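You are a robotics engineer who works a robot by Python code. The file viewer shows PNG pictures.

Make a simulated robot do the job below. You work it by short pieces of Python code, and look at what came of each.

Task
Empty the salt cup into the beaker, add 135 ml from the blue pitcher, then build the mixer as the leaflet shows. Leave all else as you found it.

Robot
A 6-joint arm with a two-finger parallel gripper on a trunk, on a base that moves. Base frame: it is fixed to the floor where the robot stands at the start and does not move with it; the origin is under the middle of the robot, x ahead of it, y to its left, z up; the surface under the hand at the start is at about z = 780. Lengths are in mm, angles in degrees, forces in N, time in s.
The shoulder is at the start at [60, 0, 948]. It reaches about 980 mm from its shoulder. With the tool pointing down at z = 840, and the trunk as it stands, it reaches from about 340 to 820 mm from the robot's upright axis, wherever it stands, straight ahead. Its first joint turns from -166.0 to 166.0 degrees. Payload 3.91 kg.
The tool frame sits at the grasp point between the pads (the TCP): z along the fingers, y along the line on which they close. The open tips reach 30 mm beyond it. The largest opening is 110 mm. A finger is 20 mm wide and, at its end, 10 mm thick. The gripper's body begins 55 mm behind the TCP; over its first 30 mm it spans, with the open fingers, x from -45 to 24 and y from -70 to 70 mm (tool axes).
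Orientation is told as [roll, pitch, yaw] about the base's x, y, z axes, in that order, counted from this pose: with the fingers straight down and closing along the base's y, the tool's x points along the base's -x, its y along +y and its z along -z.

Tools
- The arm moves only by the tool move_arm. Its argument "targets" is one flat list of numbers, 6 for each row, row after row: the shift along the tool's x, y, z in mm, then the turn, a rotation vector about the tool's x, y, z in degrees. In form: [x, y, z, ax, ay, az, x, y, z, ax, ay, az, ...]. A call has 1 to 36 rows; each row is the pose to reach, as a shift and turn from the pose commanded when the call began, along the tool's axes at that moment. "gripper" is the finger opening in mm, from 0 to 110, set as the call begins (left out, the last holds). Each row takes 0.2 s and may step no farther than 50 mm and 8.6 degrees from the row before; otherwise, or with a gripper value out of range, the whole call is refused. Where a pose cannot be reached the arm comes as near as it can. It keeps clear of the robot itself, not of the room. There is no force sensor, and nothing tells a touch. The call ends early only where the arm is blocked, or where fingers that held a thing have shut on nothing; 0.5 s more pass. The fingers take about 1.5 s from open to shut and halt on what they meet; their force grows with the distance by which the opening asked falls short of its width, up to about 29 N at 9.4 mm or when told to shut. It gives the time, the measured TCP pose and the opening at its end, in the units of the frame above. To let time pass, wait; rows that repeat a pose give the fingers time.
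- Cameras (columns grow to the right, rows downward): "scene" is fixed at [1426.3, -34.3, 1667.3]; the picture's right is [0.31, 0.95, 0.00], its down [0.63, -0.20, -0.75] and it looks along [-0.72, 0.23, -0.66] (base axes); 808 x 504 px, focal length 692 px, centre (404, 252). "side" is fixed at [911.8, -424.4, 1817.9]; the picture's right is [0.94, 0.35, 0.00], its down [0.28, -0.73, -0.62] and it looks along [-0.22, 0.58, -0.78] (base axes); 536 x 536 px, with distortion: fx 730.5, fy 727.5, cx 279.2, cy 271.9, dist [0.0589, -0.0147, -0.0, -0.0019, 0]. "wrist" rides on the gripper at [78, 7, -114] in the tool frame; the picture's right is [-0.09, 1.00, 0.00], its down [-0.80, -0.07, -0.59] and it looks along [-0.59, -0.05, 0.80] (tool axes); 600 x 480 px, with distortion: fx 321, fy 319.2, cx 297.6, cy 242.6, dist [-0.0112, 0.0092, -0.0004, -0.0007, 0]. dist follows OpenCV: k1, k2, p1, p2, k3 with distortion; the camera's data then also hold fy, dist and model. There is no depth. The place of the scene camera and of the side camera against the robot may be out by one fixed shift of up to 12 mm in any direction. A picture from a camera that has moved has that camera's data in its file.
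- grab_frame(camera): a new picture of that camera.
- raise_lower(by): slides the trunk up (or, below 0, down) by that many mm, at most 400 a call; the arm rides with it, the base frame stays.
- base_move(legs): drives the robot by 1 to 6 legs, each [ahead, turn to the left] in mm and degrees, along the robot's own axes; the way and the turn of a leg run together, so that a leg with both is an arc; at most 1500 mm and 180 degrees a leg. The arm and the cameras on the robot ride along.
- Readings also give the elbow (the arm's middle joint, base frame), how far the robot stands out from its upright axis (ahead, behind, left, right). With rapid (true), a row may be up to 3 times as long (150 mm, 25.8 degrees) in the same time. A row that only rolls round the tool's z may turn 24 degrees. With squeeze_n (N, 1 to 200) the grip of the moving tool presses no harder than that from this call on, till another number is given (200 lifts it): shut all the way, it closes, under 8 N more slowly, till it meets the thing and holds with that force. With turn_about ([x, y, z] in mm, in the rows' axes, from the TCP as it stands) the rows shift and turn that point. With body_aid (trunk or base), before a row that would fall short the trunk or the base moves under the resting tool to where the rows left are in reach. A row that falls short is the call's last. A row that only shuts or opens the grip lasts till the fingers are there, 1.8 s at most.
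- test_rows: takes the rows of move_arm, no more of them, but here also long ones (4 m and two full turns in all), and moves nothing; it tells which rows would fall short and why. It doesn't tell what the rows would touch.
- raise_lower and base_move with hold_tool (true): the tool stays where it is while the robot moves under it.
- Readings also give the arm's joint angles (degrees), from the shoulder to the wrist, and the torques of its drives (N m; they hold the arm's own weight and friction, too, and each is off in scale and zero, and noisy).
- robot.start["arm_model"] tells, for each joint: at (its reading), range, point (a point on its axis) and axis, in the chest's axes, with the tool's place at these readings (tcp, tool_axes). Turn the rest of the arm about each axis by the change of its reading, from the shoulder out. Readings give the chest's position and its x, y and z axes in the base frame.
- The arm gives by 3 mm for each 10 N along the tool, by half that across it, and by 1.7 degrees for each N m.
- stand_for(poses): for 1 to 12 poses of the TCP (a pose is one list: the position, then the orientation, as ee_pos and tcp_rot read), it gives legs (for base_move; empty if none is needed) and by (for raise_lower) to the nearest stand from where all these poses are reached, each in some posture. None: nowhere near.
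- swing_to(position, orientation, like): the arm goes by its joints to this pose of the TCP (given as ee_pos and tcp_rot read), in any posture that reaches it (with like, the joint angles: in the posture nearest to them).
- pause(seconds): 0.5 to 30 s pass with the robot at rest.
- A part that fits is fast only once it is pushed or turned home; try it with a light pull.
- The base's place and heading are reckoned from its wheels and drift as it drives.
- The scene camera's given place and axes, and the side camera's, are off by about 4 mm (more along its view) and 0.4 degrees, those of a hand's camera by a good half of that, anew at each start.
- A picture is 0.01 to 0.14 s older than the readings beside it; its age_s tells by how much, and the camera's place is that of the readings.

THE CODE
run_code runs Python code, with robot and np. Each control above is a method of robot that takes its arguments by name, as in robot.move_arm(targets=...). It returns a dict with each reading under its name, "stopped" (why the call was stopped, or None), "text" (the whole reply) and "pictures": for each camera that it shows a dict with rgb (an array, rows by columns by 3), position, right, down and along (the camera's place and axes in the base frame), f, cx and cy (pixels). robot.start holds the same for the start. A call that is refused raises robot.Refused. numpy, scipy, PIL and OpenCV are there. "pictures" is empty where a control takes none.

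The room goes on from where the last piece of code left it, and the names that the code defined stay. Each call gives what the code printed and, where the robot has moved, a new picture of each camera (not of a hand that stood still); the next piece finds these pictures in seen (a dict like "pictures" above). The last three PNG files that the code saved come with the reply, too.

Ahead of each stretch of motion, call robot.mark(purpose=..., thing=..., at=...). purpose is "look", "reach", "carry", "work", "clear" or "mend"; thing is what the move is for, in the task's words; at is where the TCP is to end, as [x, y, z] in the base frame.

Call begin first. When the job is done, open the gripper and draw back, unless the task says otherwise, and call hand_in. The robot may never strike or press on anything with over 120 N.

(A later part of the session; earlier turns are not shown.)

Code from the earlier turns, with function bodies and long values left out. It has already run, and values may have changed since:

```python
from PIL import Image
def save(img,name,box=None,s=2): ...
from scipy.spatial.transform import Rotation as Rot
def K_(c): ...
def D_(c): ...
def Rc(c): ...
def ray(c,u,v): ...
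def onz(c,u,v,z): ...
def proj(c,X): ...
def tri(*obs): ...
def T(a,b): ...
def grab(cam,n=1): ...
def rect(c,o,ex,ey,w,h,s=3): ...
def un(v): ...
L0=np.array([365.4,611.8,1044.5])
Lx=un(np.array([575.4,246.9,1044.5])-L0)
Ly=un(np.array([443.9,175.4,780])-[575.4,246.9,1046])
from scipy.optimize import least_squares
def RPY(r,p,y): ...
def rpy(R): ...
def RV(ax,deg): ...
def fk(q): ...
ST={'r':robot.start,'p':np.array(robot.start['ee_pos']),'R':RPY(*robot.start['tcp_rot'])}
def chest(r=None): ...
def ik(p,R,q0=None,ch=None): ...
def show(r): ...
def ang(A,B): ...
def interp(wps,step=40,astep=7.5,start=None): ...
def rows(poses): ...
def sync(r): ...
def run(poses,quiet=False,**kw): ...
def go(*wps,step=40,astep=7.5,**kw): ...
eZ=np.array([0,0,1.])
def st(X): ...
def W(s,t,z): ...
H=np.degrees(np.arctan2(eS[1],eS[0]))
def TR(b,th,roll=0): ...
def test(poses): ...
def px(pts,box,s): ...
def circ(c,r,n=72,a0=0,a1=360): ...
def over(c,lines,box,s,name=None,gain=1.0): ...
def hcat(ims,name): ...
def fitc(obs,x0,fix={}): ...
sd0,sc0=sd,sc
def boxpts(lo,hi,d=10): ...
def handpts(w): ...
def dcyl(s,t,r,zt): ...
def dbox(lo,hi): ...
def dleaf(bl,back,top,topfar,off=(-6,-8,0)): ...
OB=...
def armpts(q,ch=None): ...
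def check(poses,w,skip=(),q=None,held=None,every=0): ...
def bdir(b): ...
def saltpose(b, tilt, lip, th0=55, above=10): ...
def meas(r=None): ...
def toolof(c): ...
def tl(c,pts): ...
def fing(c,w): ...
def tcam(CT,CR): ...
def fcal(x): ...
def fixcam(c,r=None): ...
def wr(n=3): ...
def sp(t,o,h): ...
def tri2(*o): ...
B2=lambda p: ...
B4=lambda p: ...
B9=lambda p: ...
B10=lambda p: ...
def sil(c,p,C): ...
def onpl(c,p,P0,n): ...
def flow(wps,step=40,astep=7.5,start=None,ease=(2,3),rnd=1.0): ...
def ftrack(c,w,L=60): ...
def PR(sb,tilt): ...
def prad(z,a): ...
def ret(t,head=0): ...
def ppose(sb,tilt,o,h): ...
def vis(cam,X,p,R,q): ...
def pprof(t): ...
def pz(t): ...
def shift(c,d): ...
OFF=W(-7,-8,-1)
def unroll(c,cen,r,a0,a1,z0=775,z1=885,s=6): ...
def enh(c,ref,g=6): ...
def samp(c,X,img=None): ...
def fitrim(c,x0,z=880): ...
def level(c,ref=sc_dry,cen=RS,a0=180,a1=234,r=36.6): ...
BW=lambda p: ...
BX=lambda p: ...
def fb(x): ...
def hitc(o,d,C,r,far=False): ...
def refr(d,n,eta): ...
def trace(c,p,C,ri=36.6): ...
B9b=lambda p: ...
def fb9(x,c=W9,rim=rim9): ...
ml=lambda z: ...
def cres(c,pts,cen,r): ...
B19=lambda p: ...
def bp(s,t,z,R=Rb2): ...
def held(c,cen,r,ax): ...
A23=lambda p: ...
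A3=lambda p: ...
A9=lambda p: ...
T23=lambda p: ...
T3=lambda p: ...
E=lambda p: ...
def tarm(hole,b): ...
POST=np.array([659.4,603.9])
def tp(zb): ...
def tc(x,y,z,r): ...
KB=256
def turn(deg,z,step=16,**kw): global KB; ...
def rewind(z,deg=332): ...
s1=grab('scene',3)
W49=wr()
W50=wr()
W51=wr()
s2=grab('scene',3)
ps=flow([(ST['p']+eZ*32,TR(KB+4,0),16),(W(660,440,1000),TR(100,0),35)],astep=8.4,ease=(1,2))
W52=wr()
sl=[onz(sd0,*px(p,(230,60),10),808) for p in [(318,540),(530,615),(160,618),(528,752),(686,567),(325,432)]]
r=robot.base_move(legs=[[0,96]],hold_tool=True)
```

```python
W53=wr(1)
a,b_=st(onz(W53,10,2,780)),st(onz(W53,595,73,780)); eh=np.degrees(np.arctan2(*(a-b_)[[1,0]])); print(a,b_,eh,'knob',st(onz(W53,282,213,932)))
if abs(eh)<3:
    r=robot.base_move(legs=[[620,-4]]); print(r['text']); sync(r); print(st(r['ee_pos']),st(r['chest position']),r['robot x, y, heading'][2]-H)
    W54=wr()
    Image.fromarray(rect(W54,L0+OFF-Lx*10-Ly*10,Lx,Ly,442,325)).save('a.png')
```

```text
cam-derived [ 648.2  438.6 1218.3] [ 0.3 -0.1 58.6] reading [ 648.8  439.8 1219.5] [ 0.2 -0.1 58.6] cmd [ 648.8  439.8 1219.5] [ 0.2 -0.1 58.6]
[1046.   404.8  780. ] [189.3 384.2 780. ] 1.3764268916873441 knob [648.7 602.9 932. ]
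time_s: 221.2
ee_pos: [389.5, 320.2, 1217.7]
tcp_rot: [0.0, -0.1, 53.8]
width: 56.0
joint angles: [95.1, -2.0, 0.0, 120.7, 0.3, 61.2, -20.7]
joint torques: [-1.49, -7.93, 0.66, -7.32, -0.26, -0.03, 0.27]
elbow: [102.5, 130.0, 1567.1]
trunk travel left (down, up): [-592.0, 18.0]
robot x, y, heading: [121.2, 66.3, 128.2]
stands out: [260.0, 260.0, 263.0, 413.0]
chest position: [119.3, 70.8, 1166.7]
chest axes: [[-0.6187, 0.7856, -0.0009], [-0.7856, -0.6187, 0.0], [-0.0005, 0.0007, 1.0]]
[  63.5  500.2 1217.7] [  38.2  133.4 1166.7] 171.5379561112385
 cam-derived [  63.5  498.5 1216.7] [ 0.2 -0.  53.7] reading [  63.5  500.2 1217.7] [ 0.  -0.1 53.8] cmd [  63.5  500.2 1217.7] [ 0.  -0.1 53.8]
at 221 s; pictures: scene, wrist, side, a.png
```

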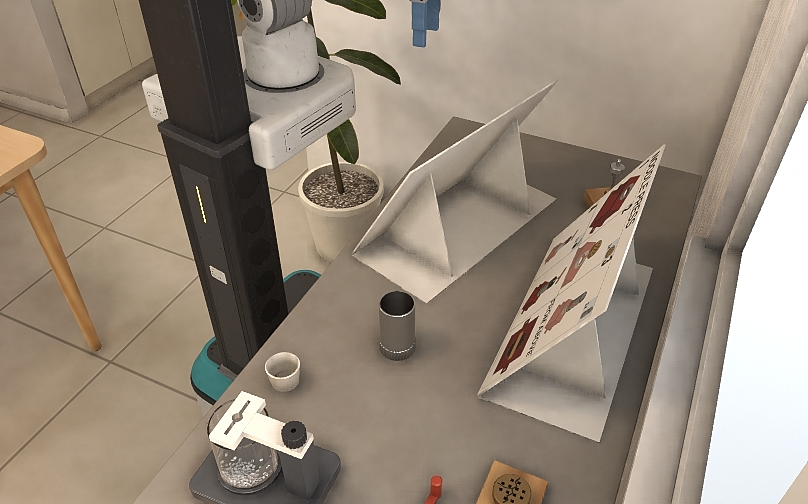

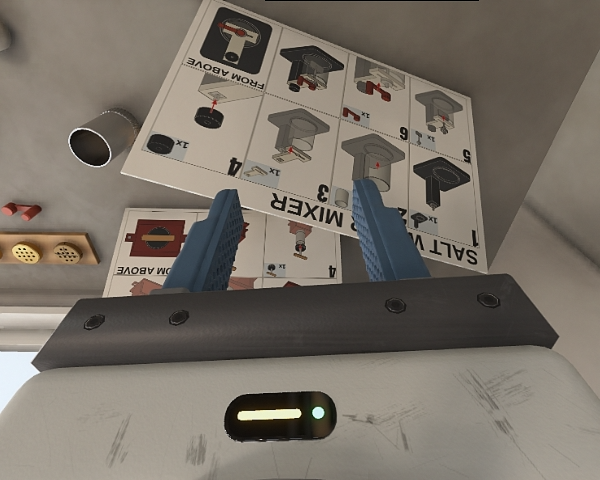

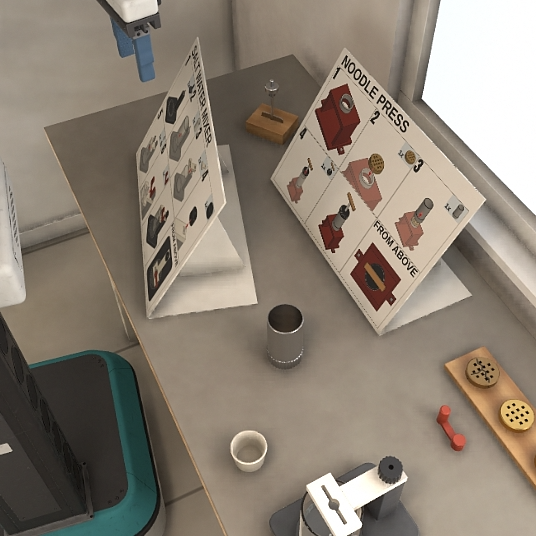

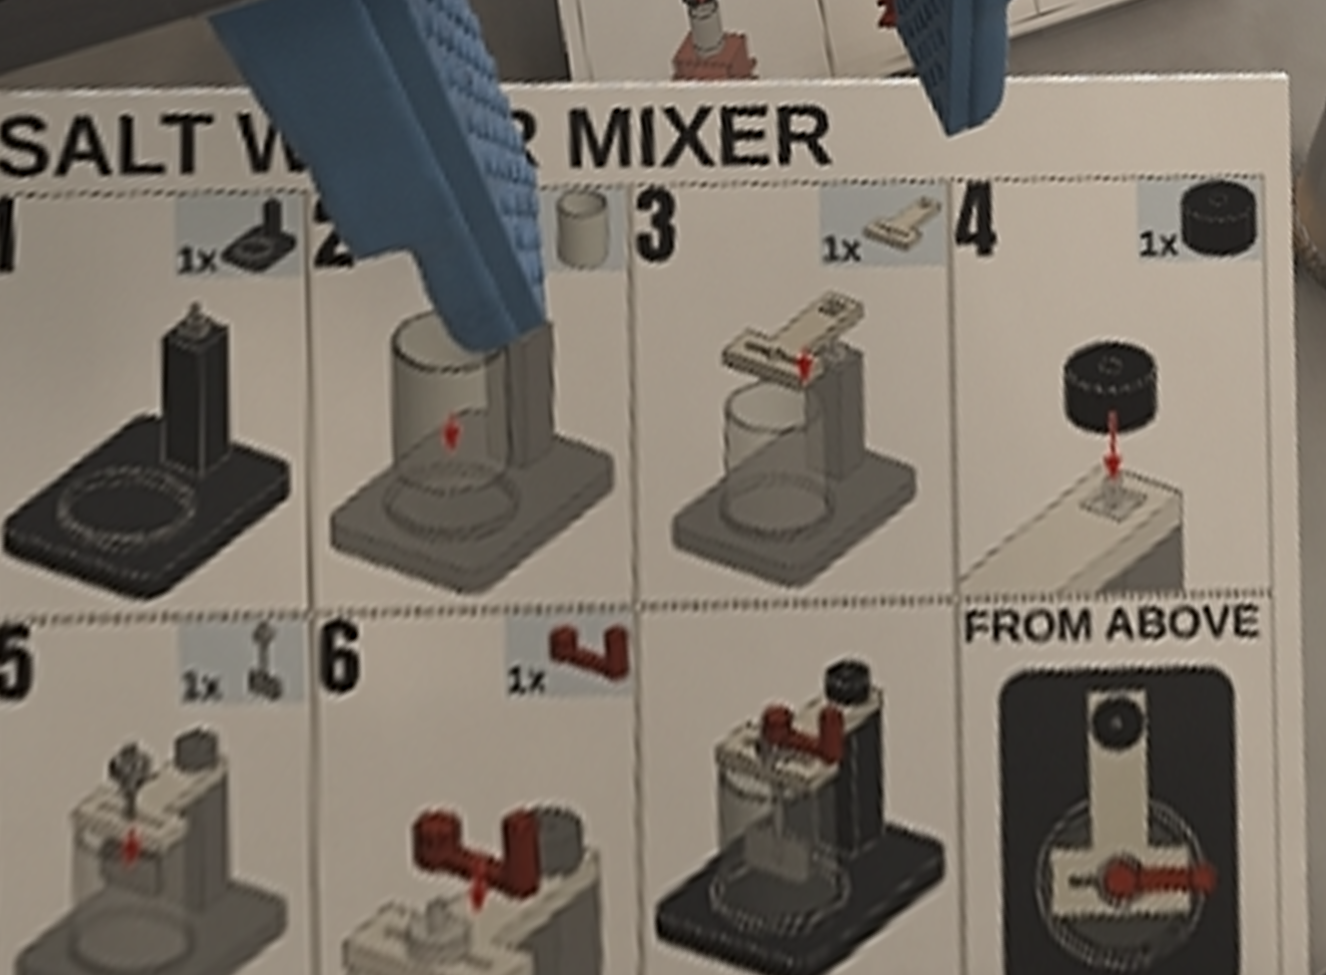

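```python
im=over(W54,[],(345,45,480,155),10); Image.fromarray(im[::-1,::-1].copy()).save('a.png')
old=np.array([st([575.4,246.9,1045]),st([365.4,611.8,1045]),st([827.8,278.8,782]),st([691.2,189.1,884])])
new=np.array([st(onz(W54,u,v,z)) for u,v,z in [(121,174,1044),(488,275,1044),(124,208,782),(91,147,883)]])
print(old);print(new)
def reg(old,new):
    f=lambda x,X:(X[:,:2]@Rot.from_euler('z',x[2],degrees=True).as_matrix()[:2,:2].T+x[:2])
    s=least_squares(lambda x:(f(x,old)-new[:,:2]).ravel(),[0,0,0]); print(s.x,s.fun)
    return lambda X:np.c_[f(s.x,np.atleast_2d(X)),np.atleast_2d(X)[:,2]]
M=reg(old,new); PD=M(st([468.7,712.6,905.8]))[0]; print(PD)
Mw=lambda X:W(*M(st(X))[0])
OB0=dict(OB)
OB={'table':OB0['table'],'leaf1':dleaf(*[Mw(x) for x in ([443.9,175.4,780],[611,268,780],[575.4,246.9,1047],[365.4,611.8,1047])],off=(0,0,0)),'leaf2':dleaf(*[Mw(x) for x in ([827.8,278.8,780],[958,418,780],[930.4,388.8,1043],[624.1,675.4,1043])],off=(0,0,0))}
for bb in (126,36):
    Rd=TR(bb,0); ps=flow([(W(PD[0]+30,PD[1]-40,1170),Rd),(W(*PD[:2],1050),Rd),(W(*PD[:2],905),Rd)]); check(ps,56); test(ps)
```

```text
[[ 249.1  574.5 1045. ]
 [-154.1  695.7 1045. ]
 [ 410.7  770.9  782. ]
 [ 372.9  611.9  884. ]]
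[[ 229.7  555.6 1044. ]
 [-175.   671.2 1044. ]
 [ 393.7  753.2  782. ]
 [ 352.1  592.   883. ]]
[-13.9 -22.1   0.5] [ 0.6 -1.1  1.1  1.1 -3.4 -1.   1.7  1. ]
[-169.2  816.6  905.8]
n 19 ikerr 0.0 qmin [ 69.2  -0.8   0.   64.1   0.   51.9 -24.9] qmax [ 93.7  63.9   0.  119.8   0.1  70.3 -19. ] maxstep [3.8 5.2 0.  7.7 0.  3.5 1.5]
{}
every row is in reach
n 19 ikerr 0.0 qmin [ 69.2  -0.8   0.   64.1   0.   51.9 -17.6] qmax [ 93.7  63.9   0.  119.8   0.1  70.3  66.4] maxstep [ 3.8  5.2  0.   7.7  0.   3.5 10.7]
{}
every row is in reach
at 221 s; pictures: scene, wrist, side, a.png
```

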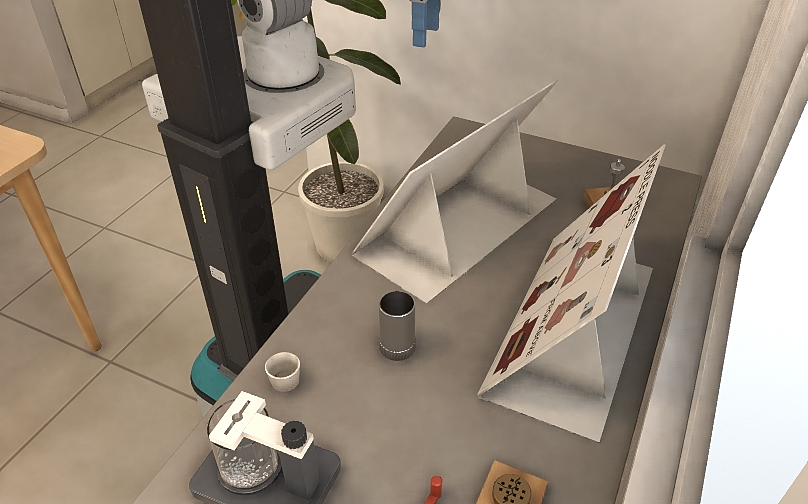

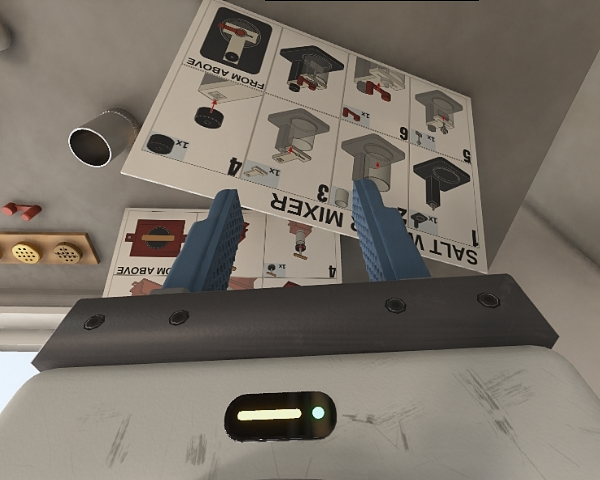

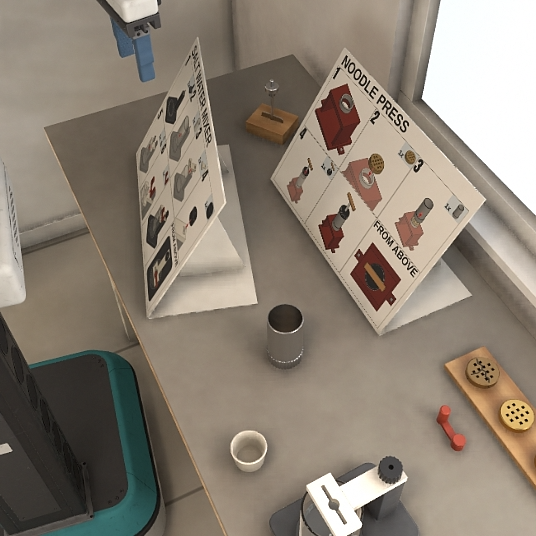

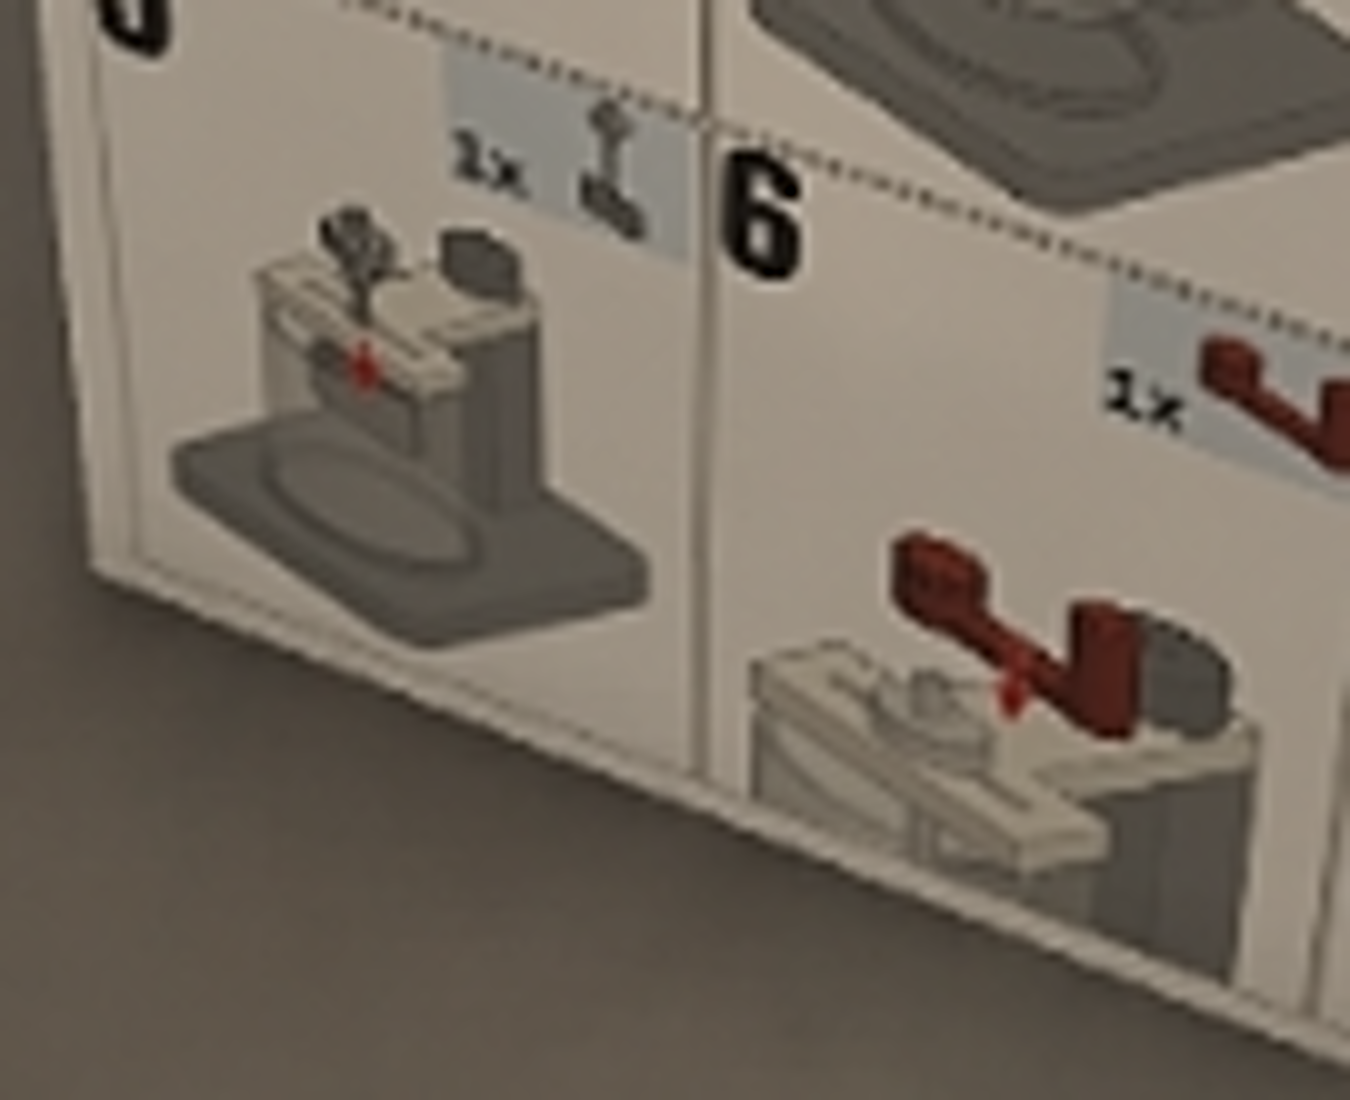

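```python
Rd=TR(36,0)
robot.mark(purpose='reach',thing='mixer paddle',at=list(W(*PD[:2],912)))
ps=flow([(W(PD[0]+30,PD[1]-45,1150),TR(75,0),45),(W(PD[0],PD[1]-10,1040),TR(62,0),35)],ease=(2,2)); check(ps,56)
r=run(ps); W55=wr()
r=run(flow([(W(*PD[:2],952),Rd,28)],ease=(1,2))); W56=wr()
hcat([over(W55,[W(*PD)],(220,50,380,210),5),over(W56,[W(*PD)],(220,60,380,250),5)],'a.png')
```

```text
n 14 ikerr 0.0 qmin [ 69.   -0.7   0.   66.6   0.   59.8 -18.5] qmax [ 93.6  51.5   0.  119.8   0.1  67.2  40.6] maxstep [4.1 5.6 0.  7.9 0.  2.3 6.9]
{}
t 224.3 pos [429.4, 700.0, 1043.8] rot [0.3, -0.1, 18.7] w 56.0 stop None 
 q [69.0, 50.9, 0.0, 67.4, 0.3, 61.6, 40.4] tq [-1.74, -24.24, 0.5, -7.78, -0.11, -0.04, 0.24]
 cam-derived [-168.7  803.7 1042.2] [ 0.3  0.1 18.5] reading [-168.1  803.8 1043.8] [ 0.3 -0.1 18.7] cmd [-169.2  806.6 1040. ] [ 0.   0.  18.7]
t 225.9 pos [437.1, 708.9, 952.8] rot [0.1, 0.2, -7.1] w 56.0 stop None 
 q [69.2, 59.4, 0.0, 65.2, 0.2, 55.4, 66.1] tq [-1.21, -25.61, 0.5, -7.06, -0.11, 0.09, 0.24]
 cam-derived [-169.1  815.   952.4] [ 0.   0.2 -7.1] reading [-168.6  815.6  952.8] [ 0.1  0.2 -7.1] cmd [-169.2  816.6  952. ] [ 0.   0.  -7.3]
at 226 s; pictures: scene, wrist, side, a.png
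```

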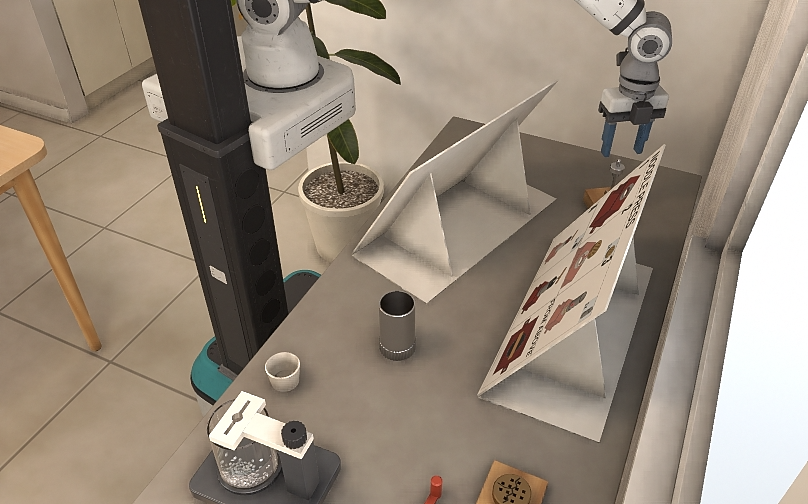

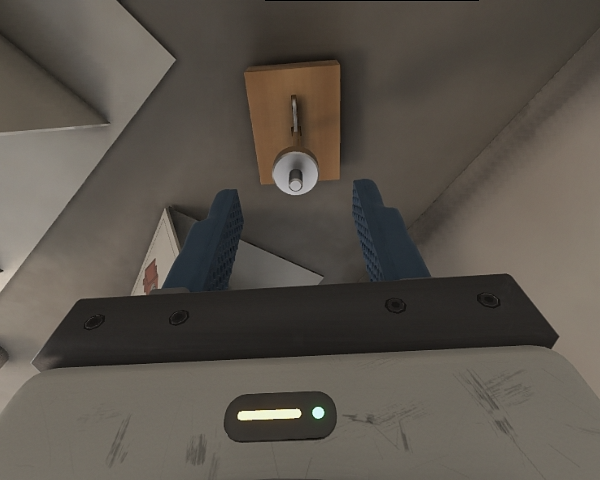

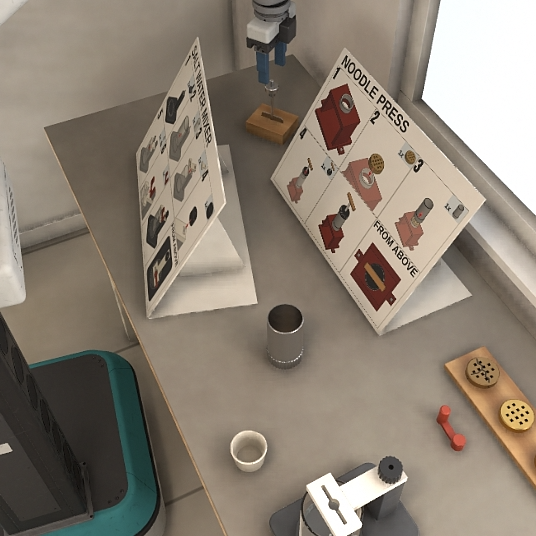

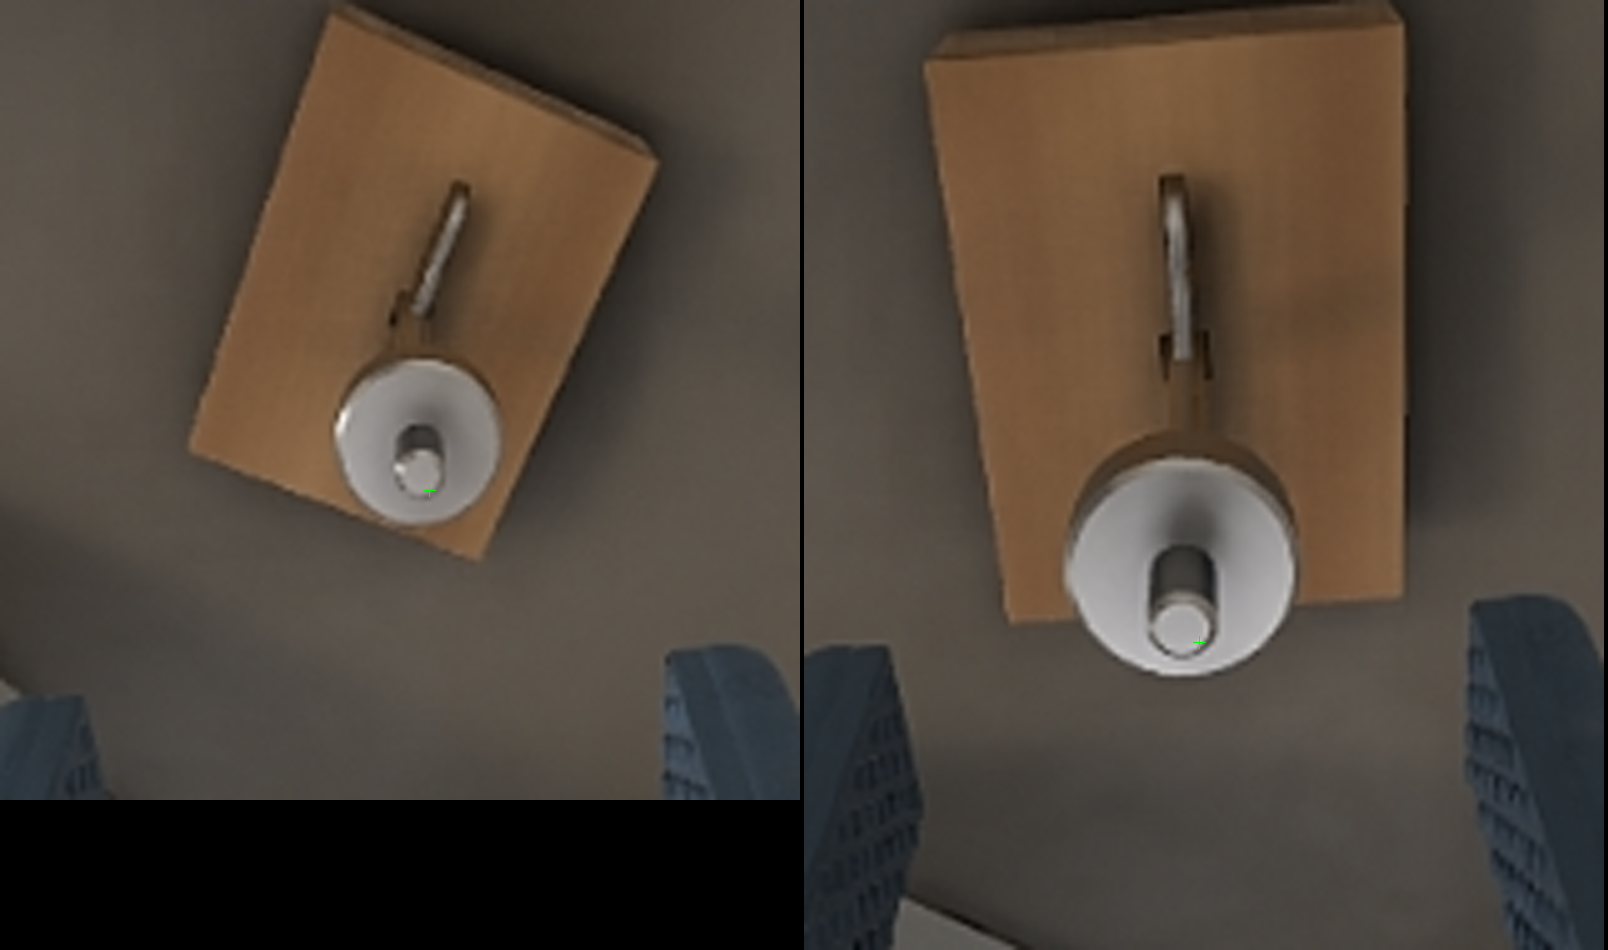

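```python
P55=lambda p:px(p,(220,50),5); P56=lambda p:px(np.array(p)-[804,0],(220,60),5)
for n,a,b_ in [('pin top',(419,472),(1183,628)),('c1',(333,13),(925,62)),('c2',(660,160),(1404,24)),('c3',(481,560),(1403,595)),('c4',(189,447),(1009,624)),('slot end',(461,184),(1172,176))]:
    print(n,tri2((W55,P55(a)),(W56,P56(b_))))
c55=P55([(420,360),(500,440),(415,524),(336,435),(362,380),(478,385),(477,497),(358,497)]); c56=P56([(1183,459),(1297,570),(1183,676),(1067,575),(1100,492),(1265,490),(1265,643),(1100,645)])
s=least_squares(lambda x:np.r_[cres(W55,c55,W(*x[:3]),x[3]),cres(W56,c56,W(*x[:3]),x[3])],[-169,815,893,13]); print(s.x,s.fun); COL=s.x
for z in (808,812):
    X=[st(onz(W56,*P56(p),z)) for p in [(925,62),(1009,624),(1404,24),(1403,595)]]; print([np.degrees(np.arctan2(*(X[i+1]-X[i])[[1,0]])) for i in (0,2)])
X=[st(onz(W56,*P56(p),822)) for p in [(1176,225),(1183,355)]]; print(X,np.degrees(np.arctan2(*(X[1]-X[0])[[1,0]])))
X=[st(onz(W55,*P55(p),822)) for p in [(457,213),(421,310)]]; print(X,np.degrees(np.arctan2(*(X[1]-X[0])[[1,0]])))
C0=np.array([468.7,712.6,905.8])
for n,p in [('pin top',(417,207)),('collar top',(417,262)),('shaft in slot',(420,578))]: print(n,sil(sd0,px(p,(230,60),10),C0))
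hcat([over(W56,[],(270,85,320,200),9,gain=1.6),over(sd0,[circ(C0-eZ*dz,r) for dz,r in [(0,4),(13,13),(25,13),(37,7)]],(250,70,300,140),14,gain=1.5)],'a.png')
```

```text
pin top (array([-169. ,  814.3,  903.7]), [0.4, 0.4])
c1 (array([-186. ,  760.4,  807.7]), [0.2, 0.2])
c2 (array([-226. ,  815.9,  809.4]), [0.3, 0.3])
c3 (array([-153.7,  868.5,  807. ]), [0.1, 0.1])
c4 (array([-113.9,  811.6,  808.9]), [0.4, 0.4])
slot end (array([-190.8,  798.9,  805.2]), [0.0, 0.0])
[-168.9  814.4  889.1   13.8] [ 0.2 -0.1 -0.   0.   0.5  0.1 -0.2 -0.3 -0.1 -0.2  0.2 -0.3 -0.4  0.3  0.1  0.2]
[np.float64(35.357685683746595), np.float64(35.73385218351445)]
[np.float64(35.357685683746496), np.float64(35.733852183514465)]
[array([-188.5,  801.2,  822. ]), array([-173.2,  811.6,  822. ])] 34.327345286794625
[array([-188.5,  799.9,  822. ]), array([-173.1,  811.4,  822. ])] 36.614174115010364
pin top (904.8, 0.9)
collar top (891.4, 1.0)
shaft in slot (810.4, 1.2)
at 226 s; pictures: a.png
```

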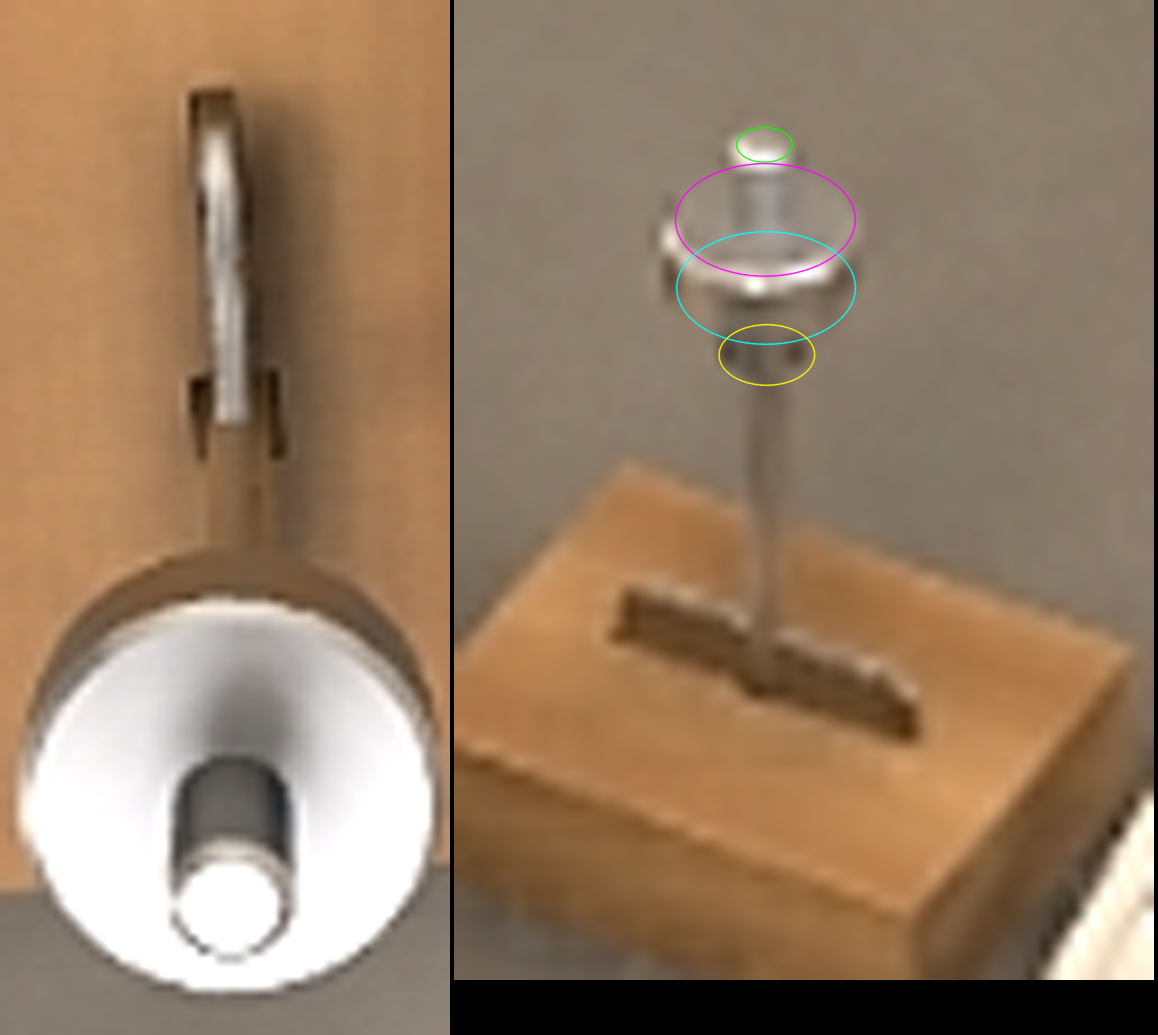

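```python
Rd=TR(35.3,0); DG=W(-169.1,815.4,910.3)
r=run(flow([(DG,Rd,14)],ease=(1,2)))
W57=wr()
pm,Rm=toolof(W57); print(Rm.T@(W(*COL[:3])-pm))
r=run([(DG,Rd)],gripper=0)
W58=wr()
hcat([over(c,[circ(W(*COL[:3]),13.8),tl(c,tc(0,0,20.5,13.8))],(240,80,350,260),6) for c in (W57,W58)]+[over(grab('side',3),[],(245,50,305,145),9)],'a.png')
```

```text
t 227.4 pos [435.8, 709.4, 912.7] rot [-0.2, 0.2, -8.2] w 56.0 stop None 
 q [69.1, 63.1, 0.0, 64.6, 0.2, 52.4, 67.2] tq [-1.52, -25.86, 0.77, -6.9, -0.13, -0.01, 0.25]
 cam-derived [-168.7  814.1  913.1] [-0.   0.2 -8.2] reading [-169.9  815.   912.7] [-0.2  0.2 -8.2] cmd [-169.1  815.4  910.3] [ 0.  0. -8.]
[-0.3 -0.3 23.8]
t 228.3 pos [436.4, 708.6, 911.8] rot [-0.2, 0.2, -8.2] w 26.8 stop None 
 q [69.1, 63.2, 0.0, 64.5, 0.2, 52.4, 67.2] tq [-1.43, -25.43, 0.66, -7.3, -0.14, 0.11, 0.22]
 cam-derived [-169.8  814.5  910.3] [ 0.   0.2 -8.3] reading [-168.9  814.9  911.8] [-0.2  0.2 -8.2] cmd [-169.1  815.4  910.3] [ 0.  0. -8.]
at 228 s; pictures: scene, wrist, side, a.png
```

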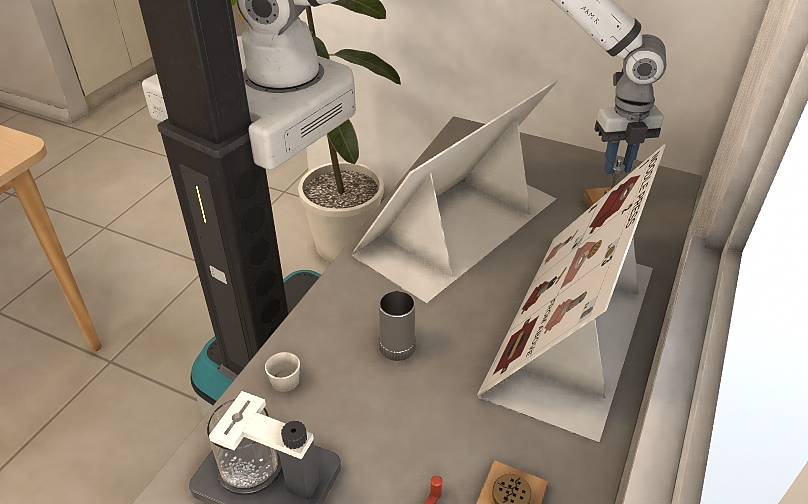

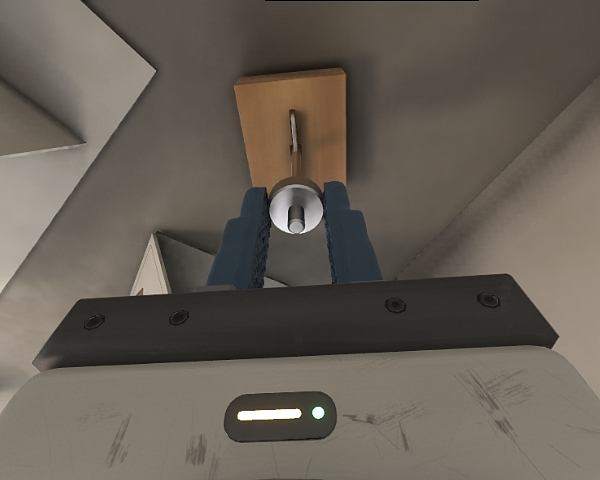

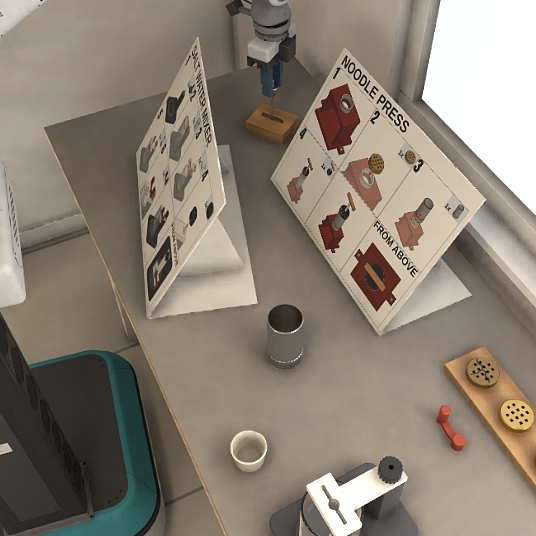

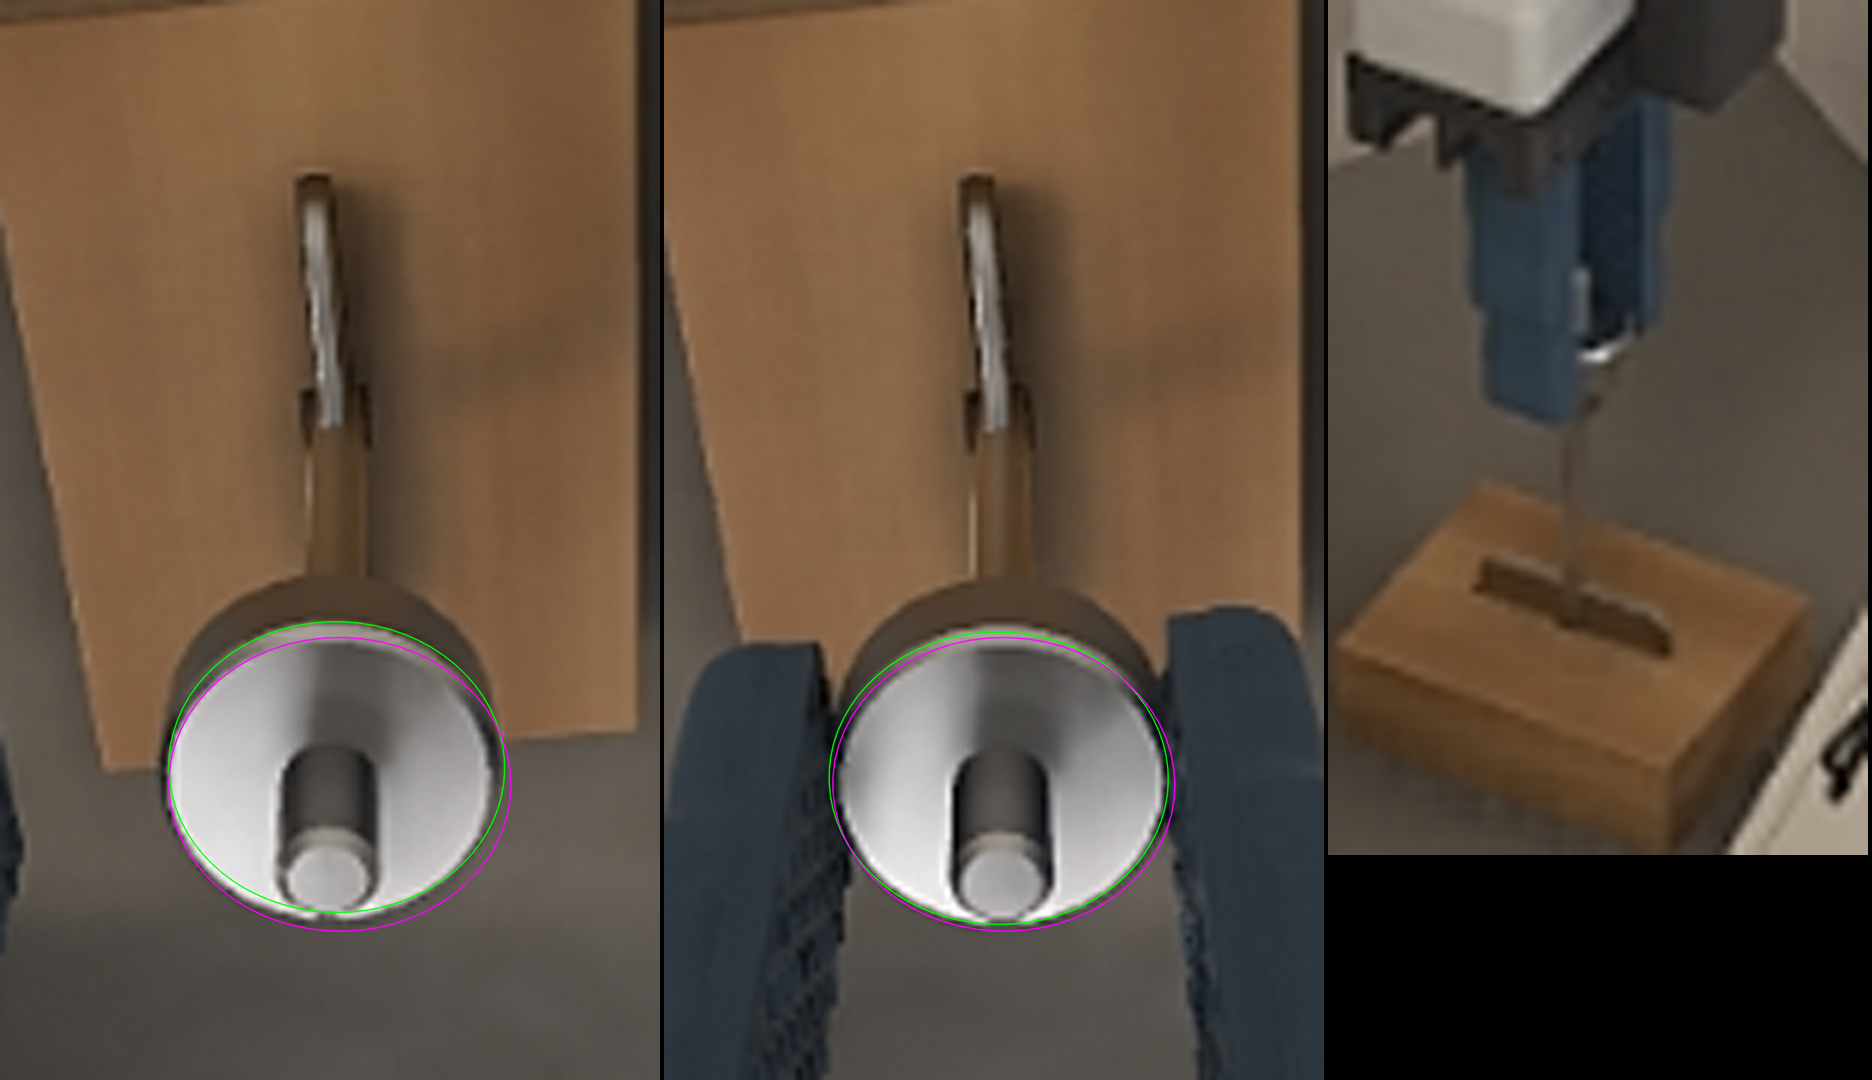

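```python
robot.mark(purpose='carry',thing='mixer paddle',at=list(W(664,519,948)))
r=run(flow([(DG+eZ*30,Rd,7),(DG+eZ*70,Rd,16)],ease=(1,1)))
W59=wr(); c2=grab('side',4)
hcat([over(c,[],(240,60,350,260),5) for c in (W58,W59)]+[over(c2,[],(240,30,310,150),9,gain=1.4)],'a.png')
```

```text
t 230.4 pos [436.3, 707.9, 981.6] rot [-0.2, 0.2, -8.2] w 26.8 stop None 
 q [69.2, 56.8, 0.0, 65.6, 0.2, 57.7, 67.1] tq [-0.74, -27.29, 0.19, -7.33, -0.12, 0.04, 0.23]
 cam-derived [-168.4  814.8  980.7] [ 0.1  0.2 -8.2] reading [-168.5  814.3  981.6] [-0.2  0.2 -8.2] cmd [-169.1  815.4  980.3] [ 0.  0. -8.]
at 230 s; pictures: scene, wrist, side, a.png
```

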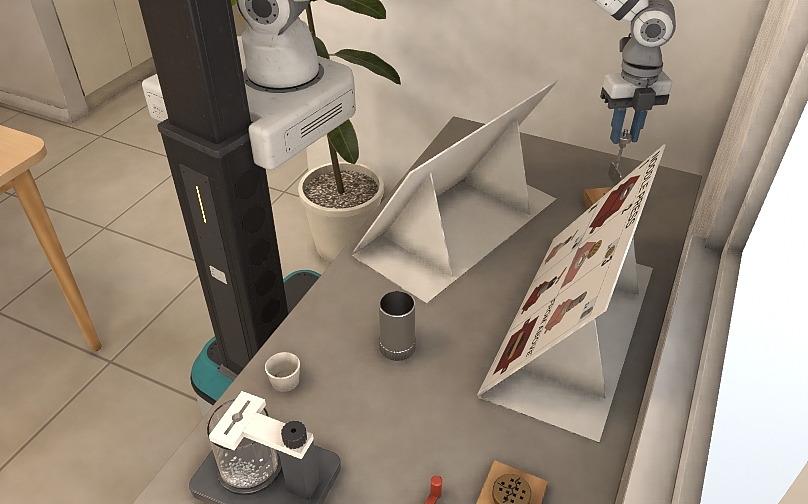

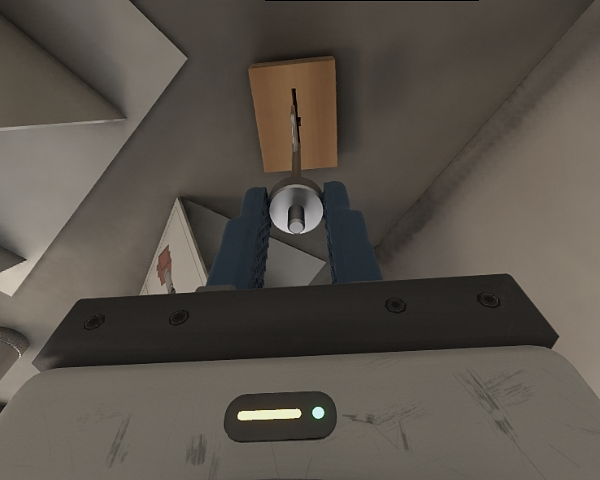

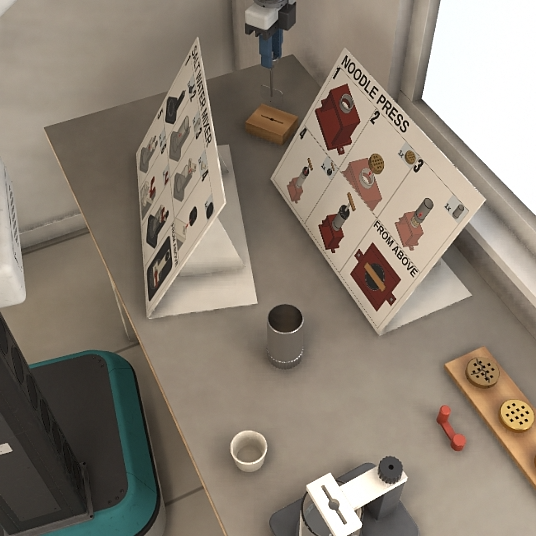

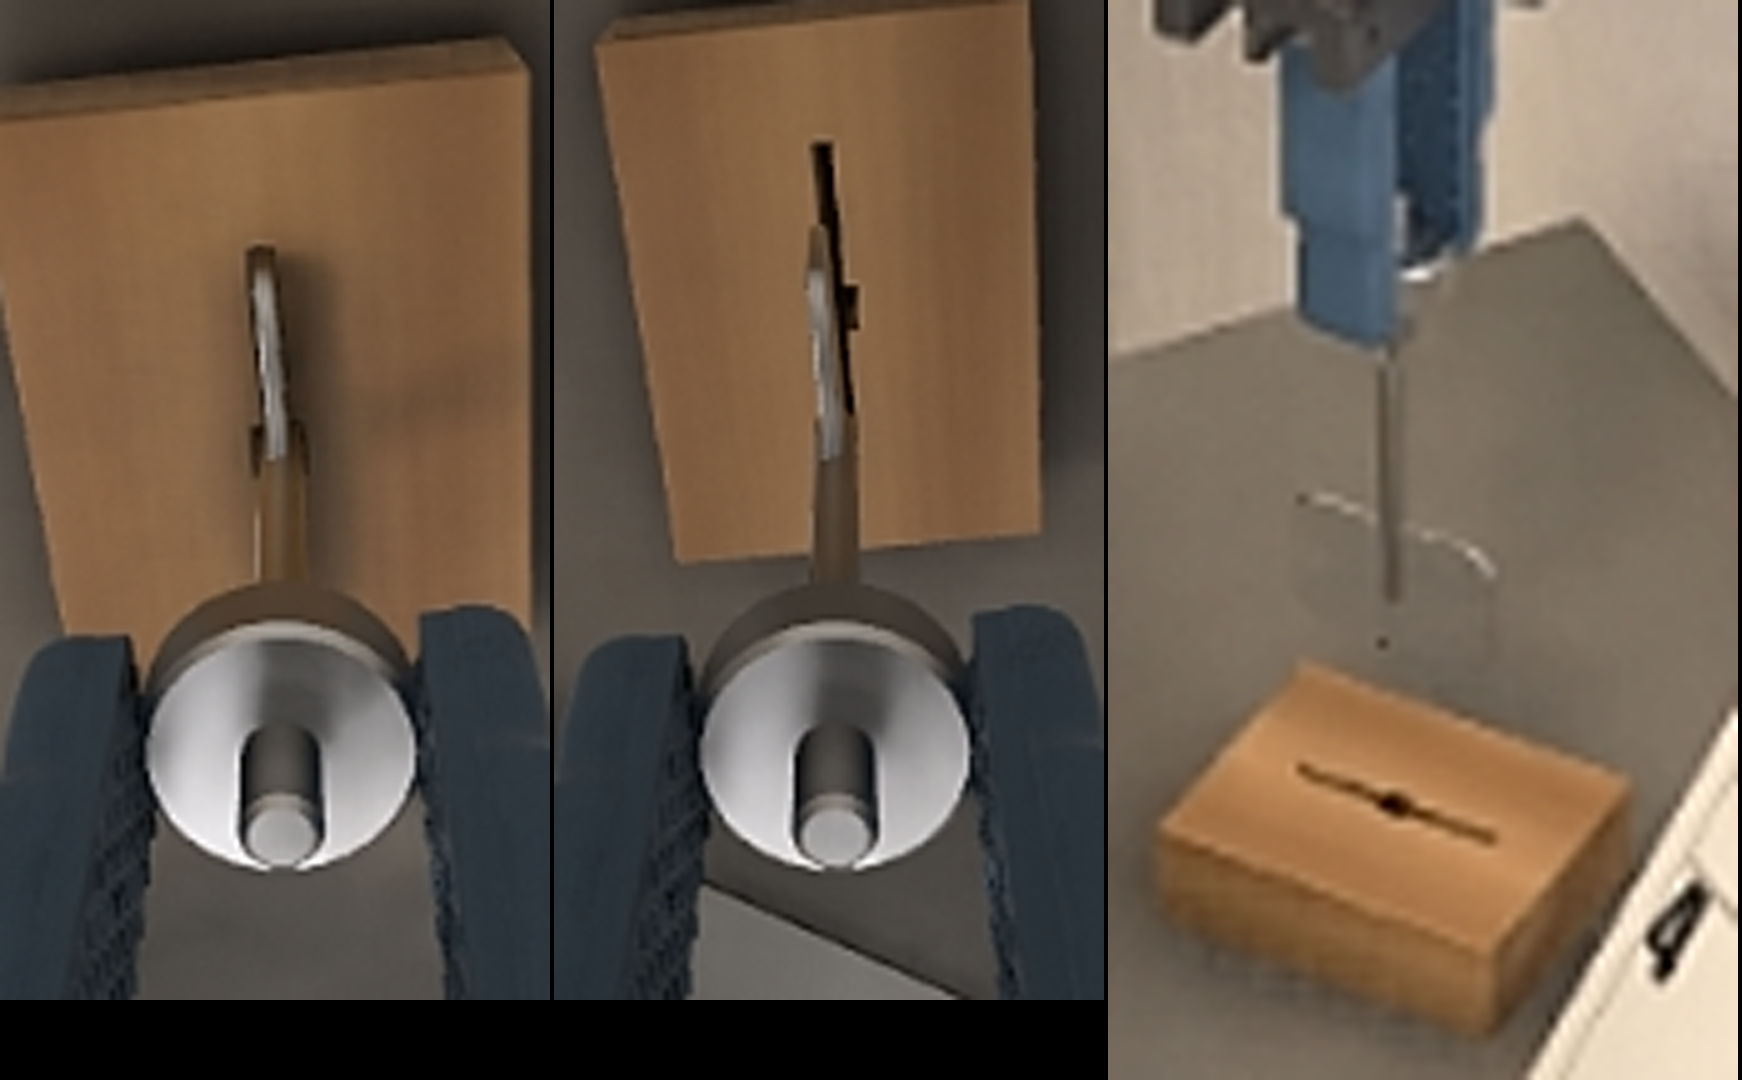

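```python
DT=np.vstack([boxpts([-26,-2,90],[26,2,130],8),tc(0,0,30,14)])
ps=flow([(W(-165,800,1130),TR(32,0),40),(W(-140,745,1225),TR(25,0),40),(W(60,540,1230),TR(-1,0),42)],ease=(1,2)); check(ps,27,held=DT); test(ps)
r=run(ps)
r=robot.base_move(legs=[[-620,4]]); print(r['text']); sync(r); print(st(r['ee_pos']),st(r['chest position']),r['robot x, y, heading'][2]-H)
W60=wr(); save(W60,'a.png',(180,30,480,240),4)
```

```text
n 16 ikerr 0.0 qmin [69.1  2.5  0.  65.6  0.  58.3 67.5] qmax [ 93.1  55.4   0.  113.8   0.   74.   80.6] maxstep [4.1 4.8 0.  7.2 0.  3.5 1.9]
{}
every row is in reach
t 234.0 pos [415.4, 348.2, 1232.5] rot [-0.1, 0.5, -44.2] w 26.8 stop None 
 q [93.5, 2.5, 0.0, 113.4, 0.4, 64.2, 78.8] tq [-1.56, -10.06, 0.86, -7.94, -0.19, 0.06, 0.19]
time_s: 238.5
ee_pos: [791.7, -108.7, 1234.1]
tcp_rot: [0.0, 0.3, -39.8]
width: 26.8
joint angles: [93.5, 2.5, 0.0, 113.3, 0.4, 64.3, 78.8]
joint torques: [-1.7, -10.2, 0.12, -8.26, -0.07, 0.01, 0.24]
elbow: [520.4, -327.5, 1564.0]
trunk travel left (down, up): [-592.0, 18.0]
robot x, y, heading: [519.2, -409.0, 132.9]
stands out: [260.0, 260.0, 263.0, 463.0]
chest position: [519.3, -409.7, 1166.7]
chest axes: [[-0.6778, 0.7352, 0.0006], [-0.7352, -0.6778, 0.0001], [0.0005, -0.0004, 1.0]]
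[ 650.4  464.3 1234.1] [ 658.9   58.4 1166.7] 176.23795611123853
 cam-derived [ 649.5  463.5 1232.1] [ -0.    0.4 -39.7] reading [ 650.4  464.3 1234.1] [  0.    0.3 -39.8] cmd [ 650.4  464.3 1234.1] [  0.    0.3 -39.8]
at 239 s; pictures: scene, wrist, side, a.png
```

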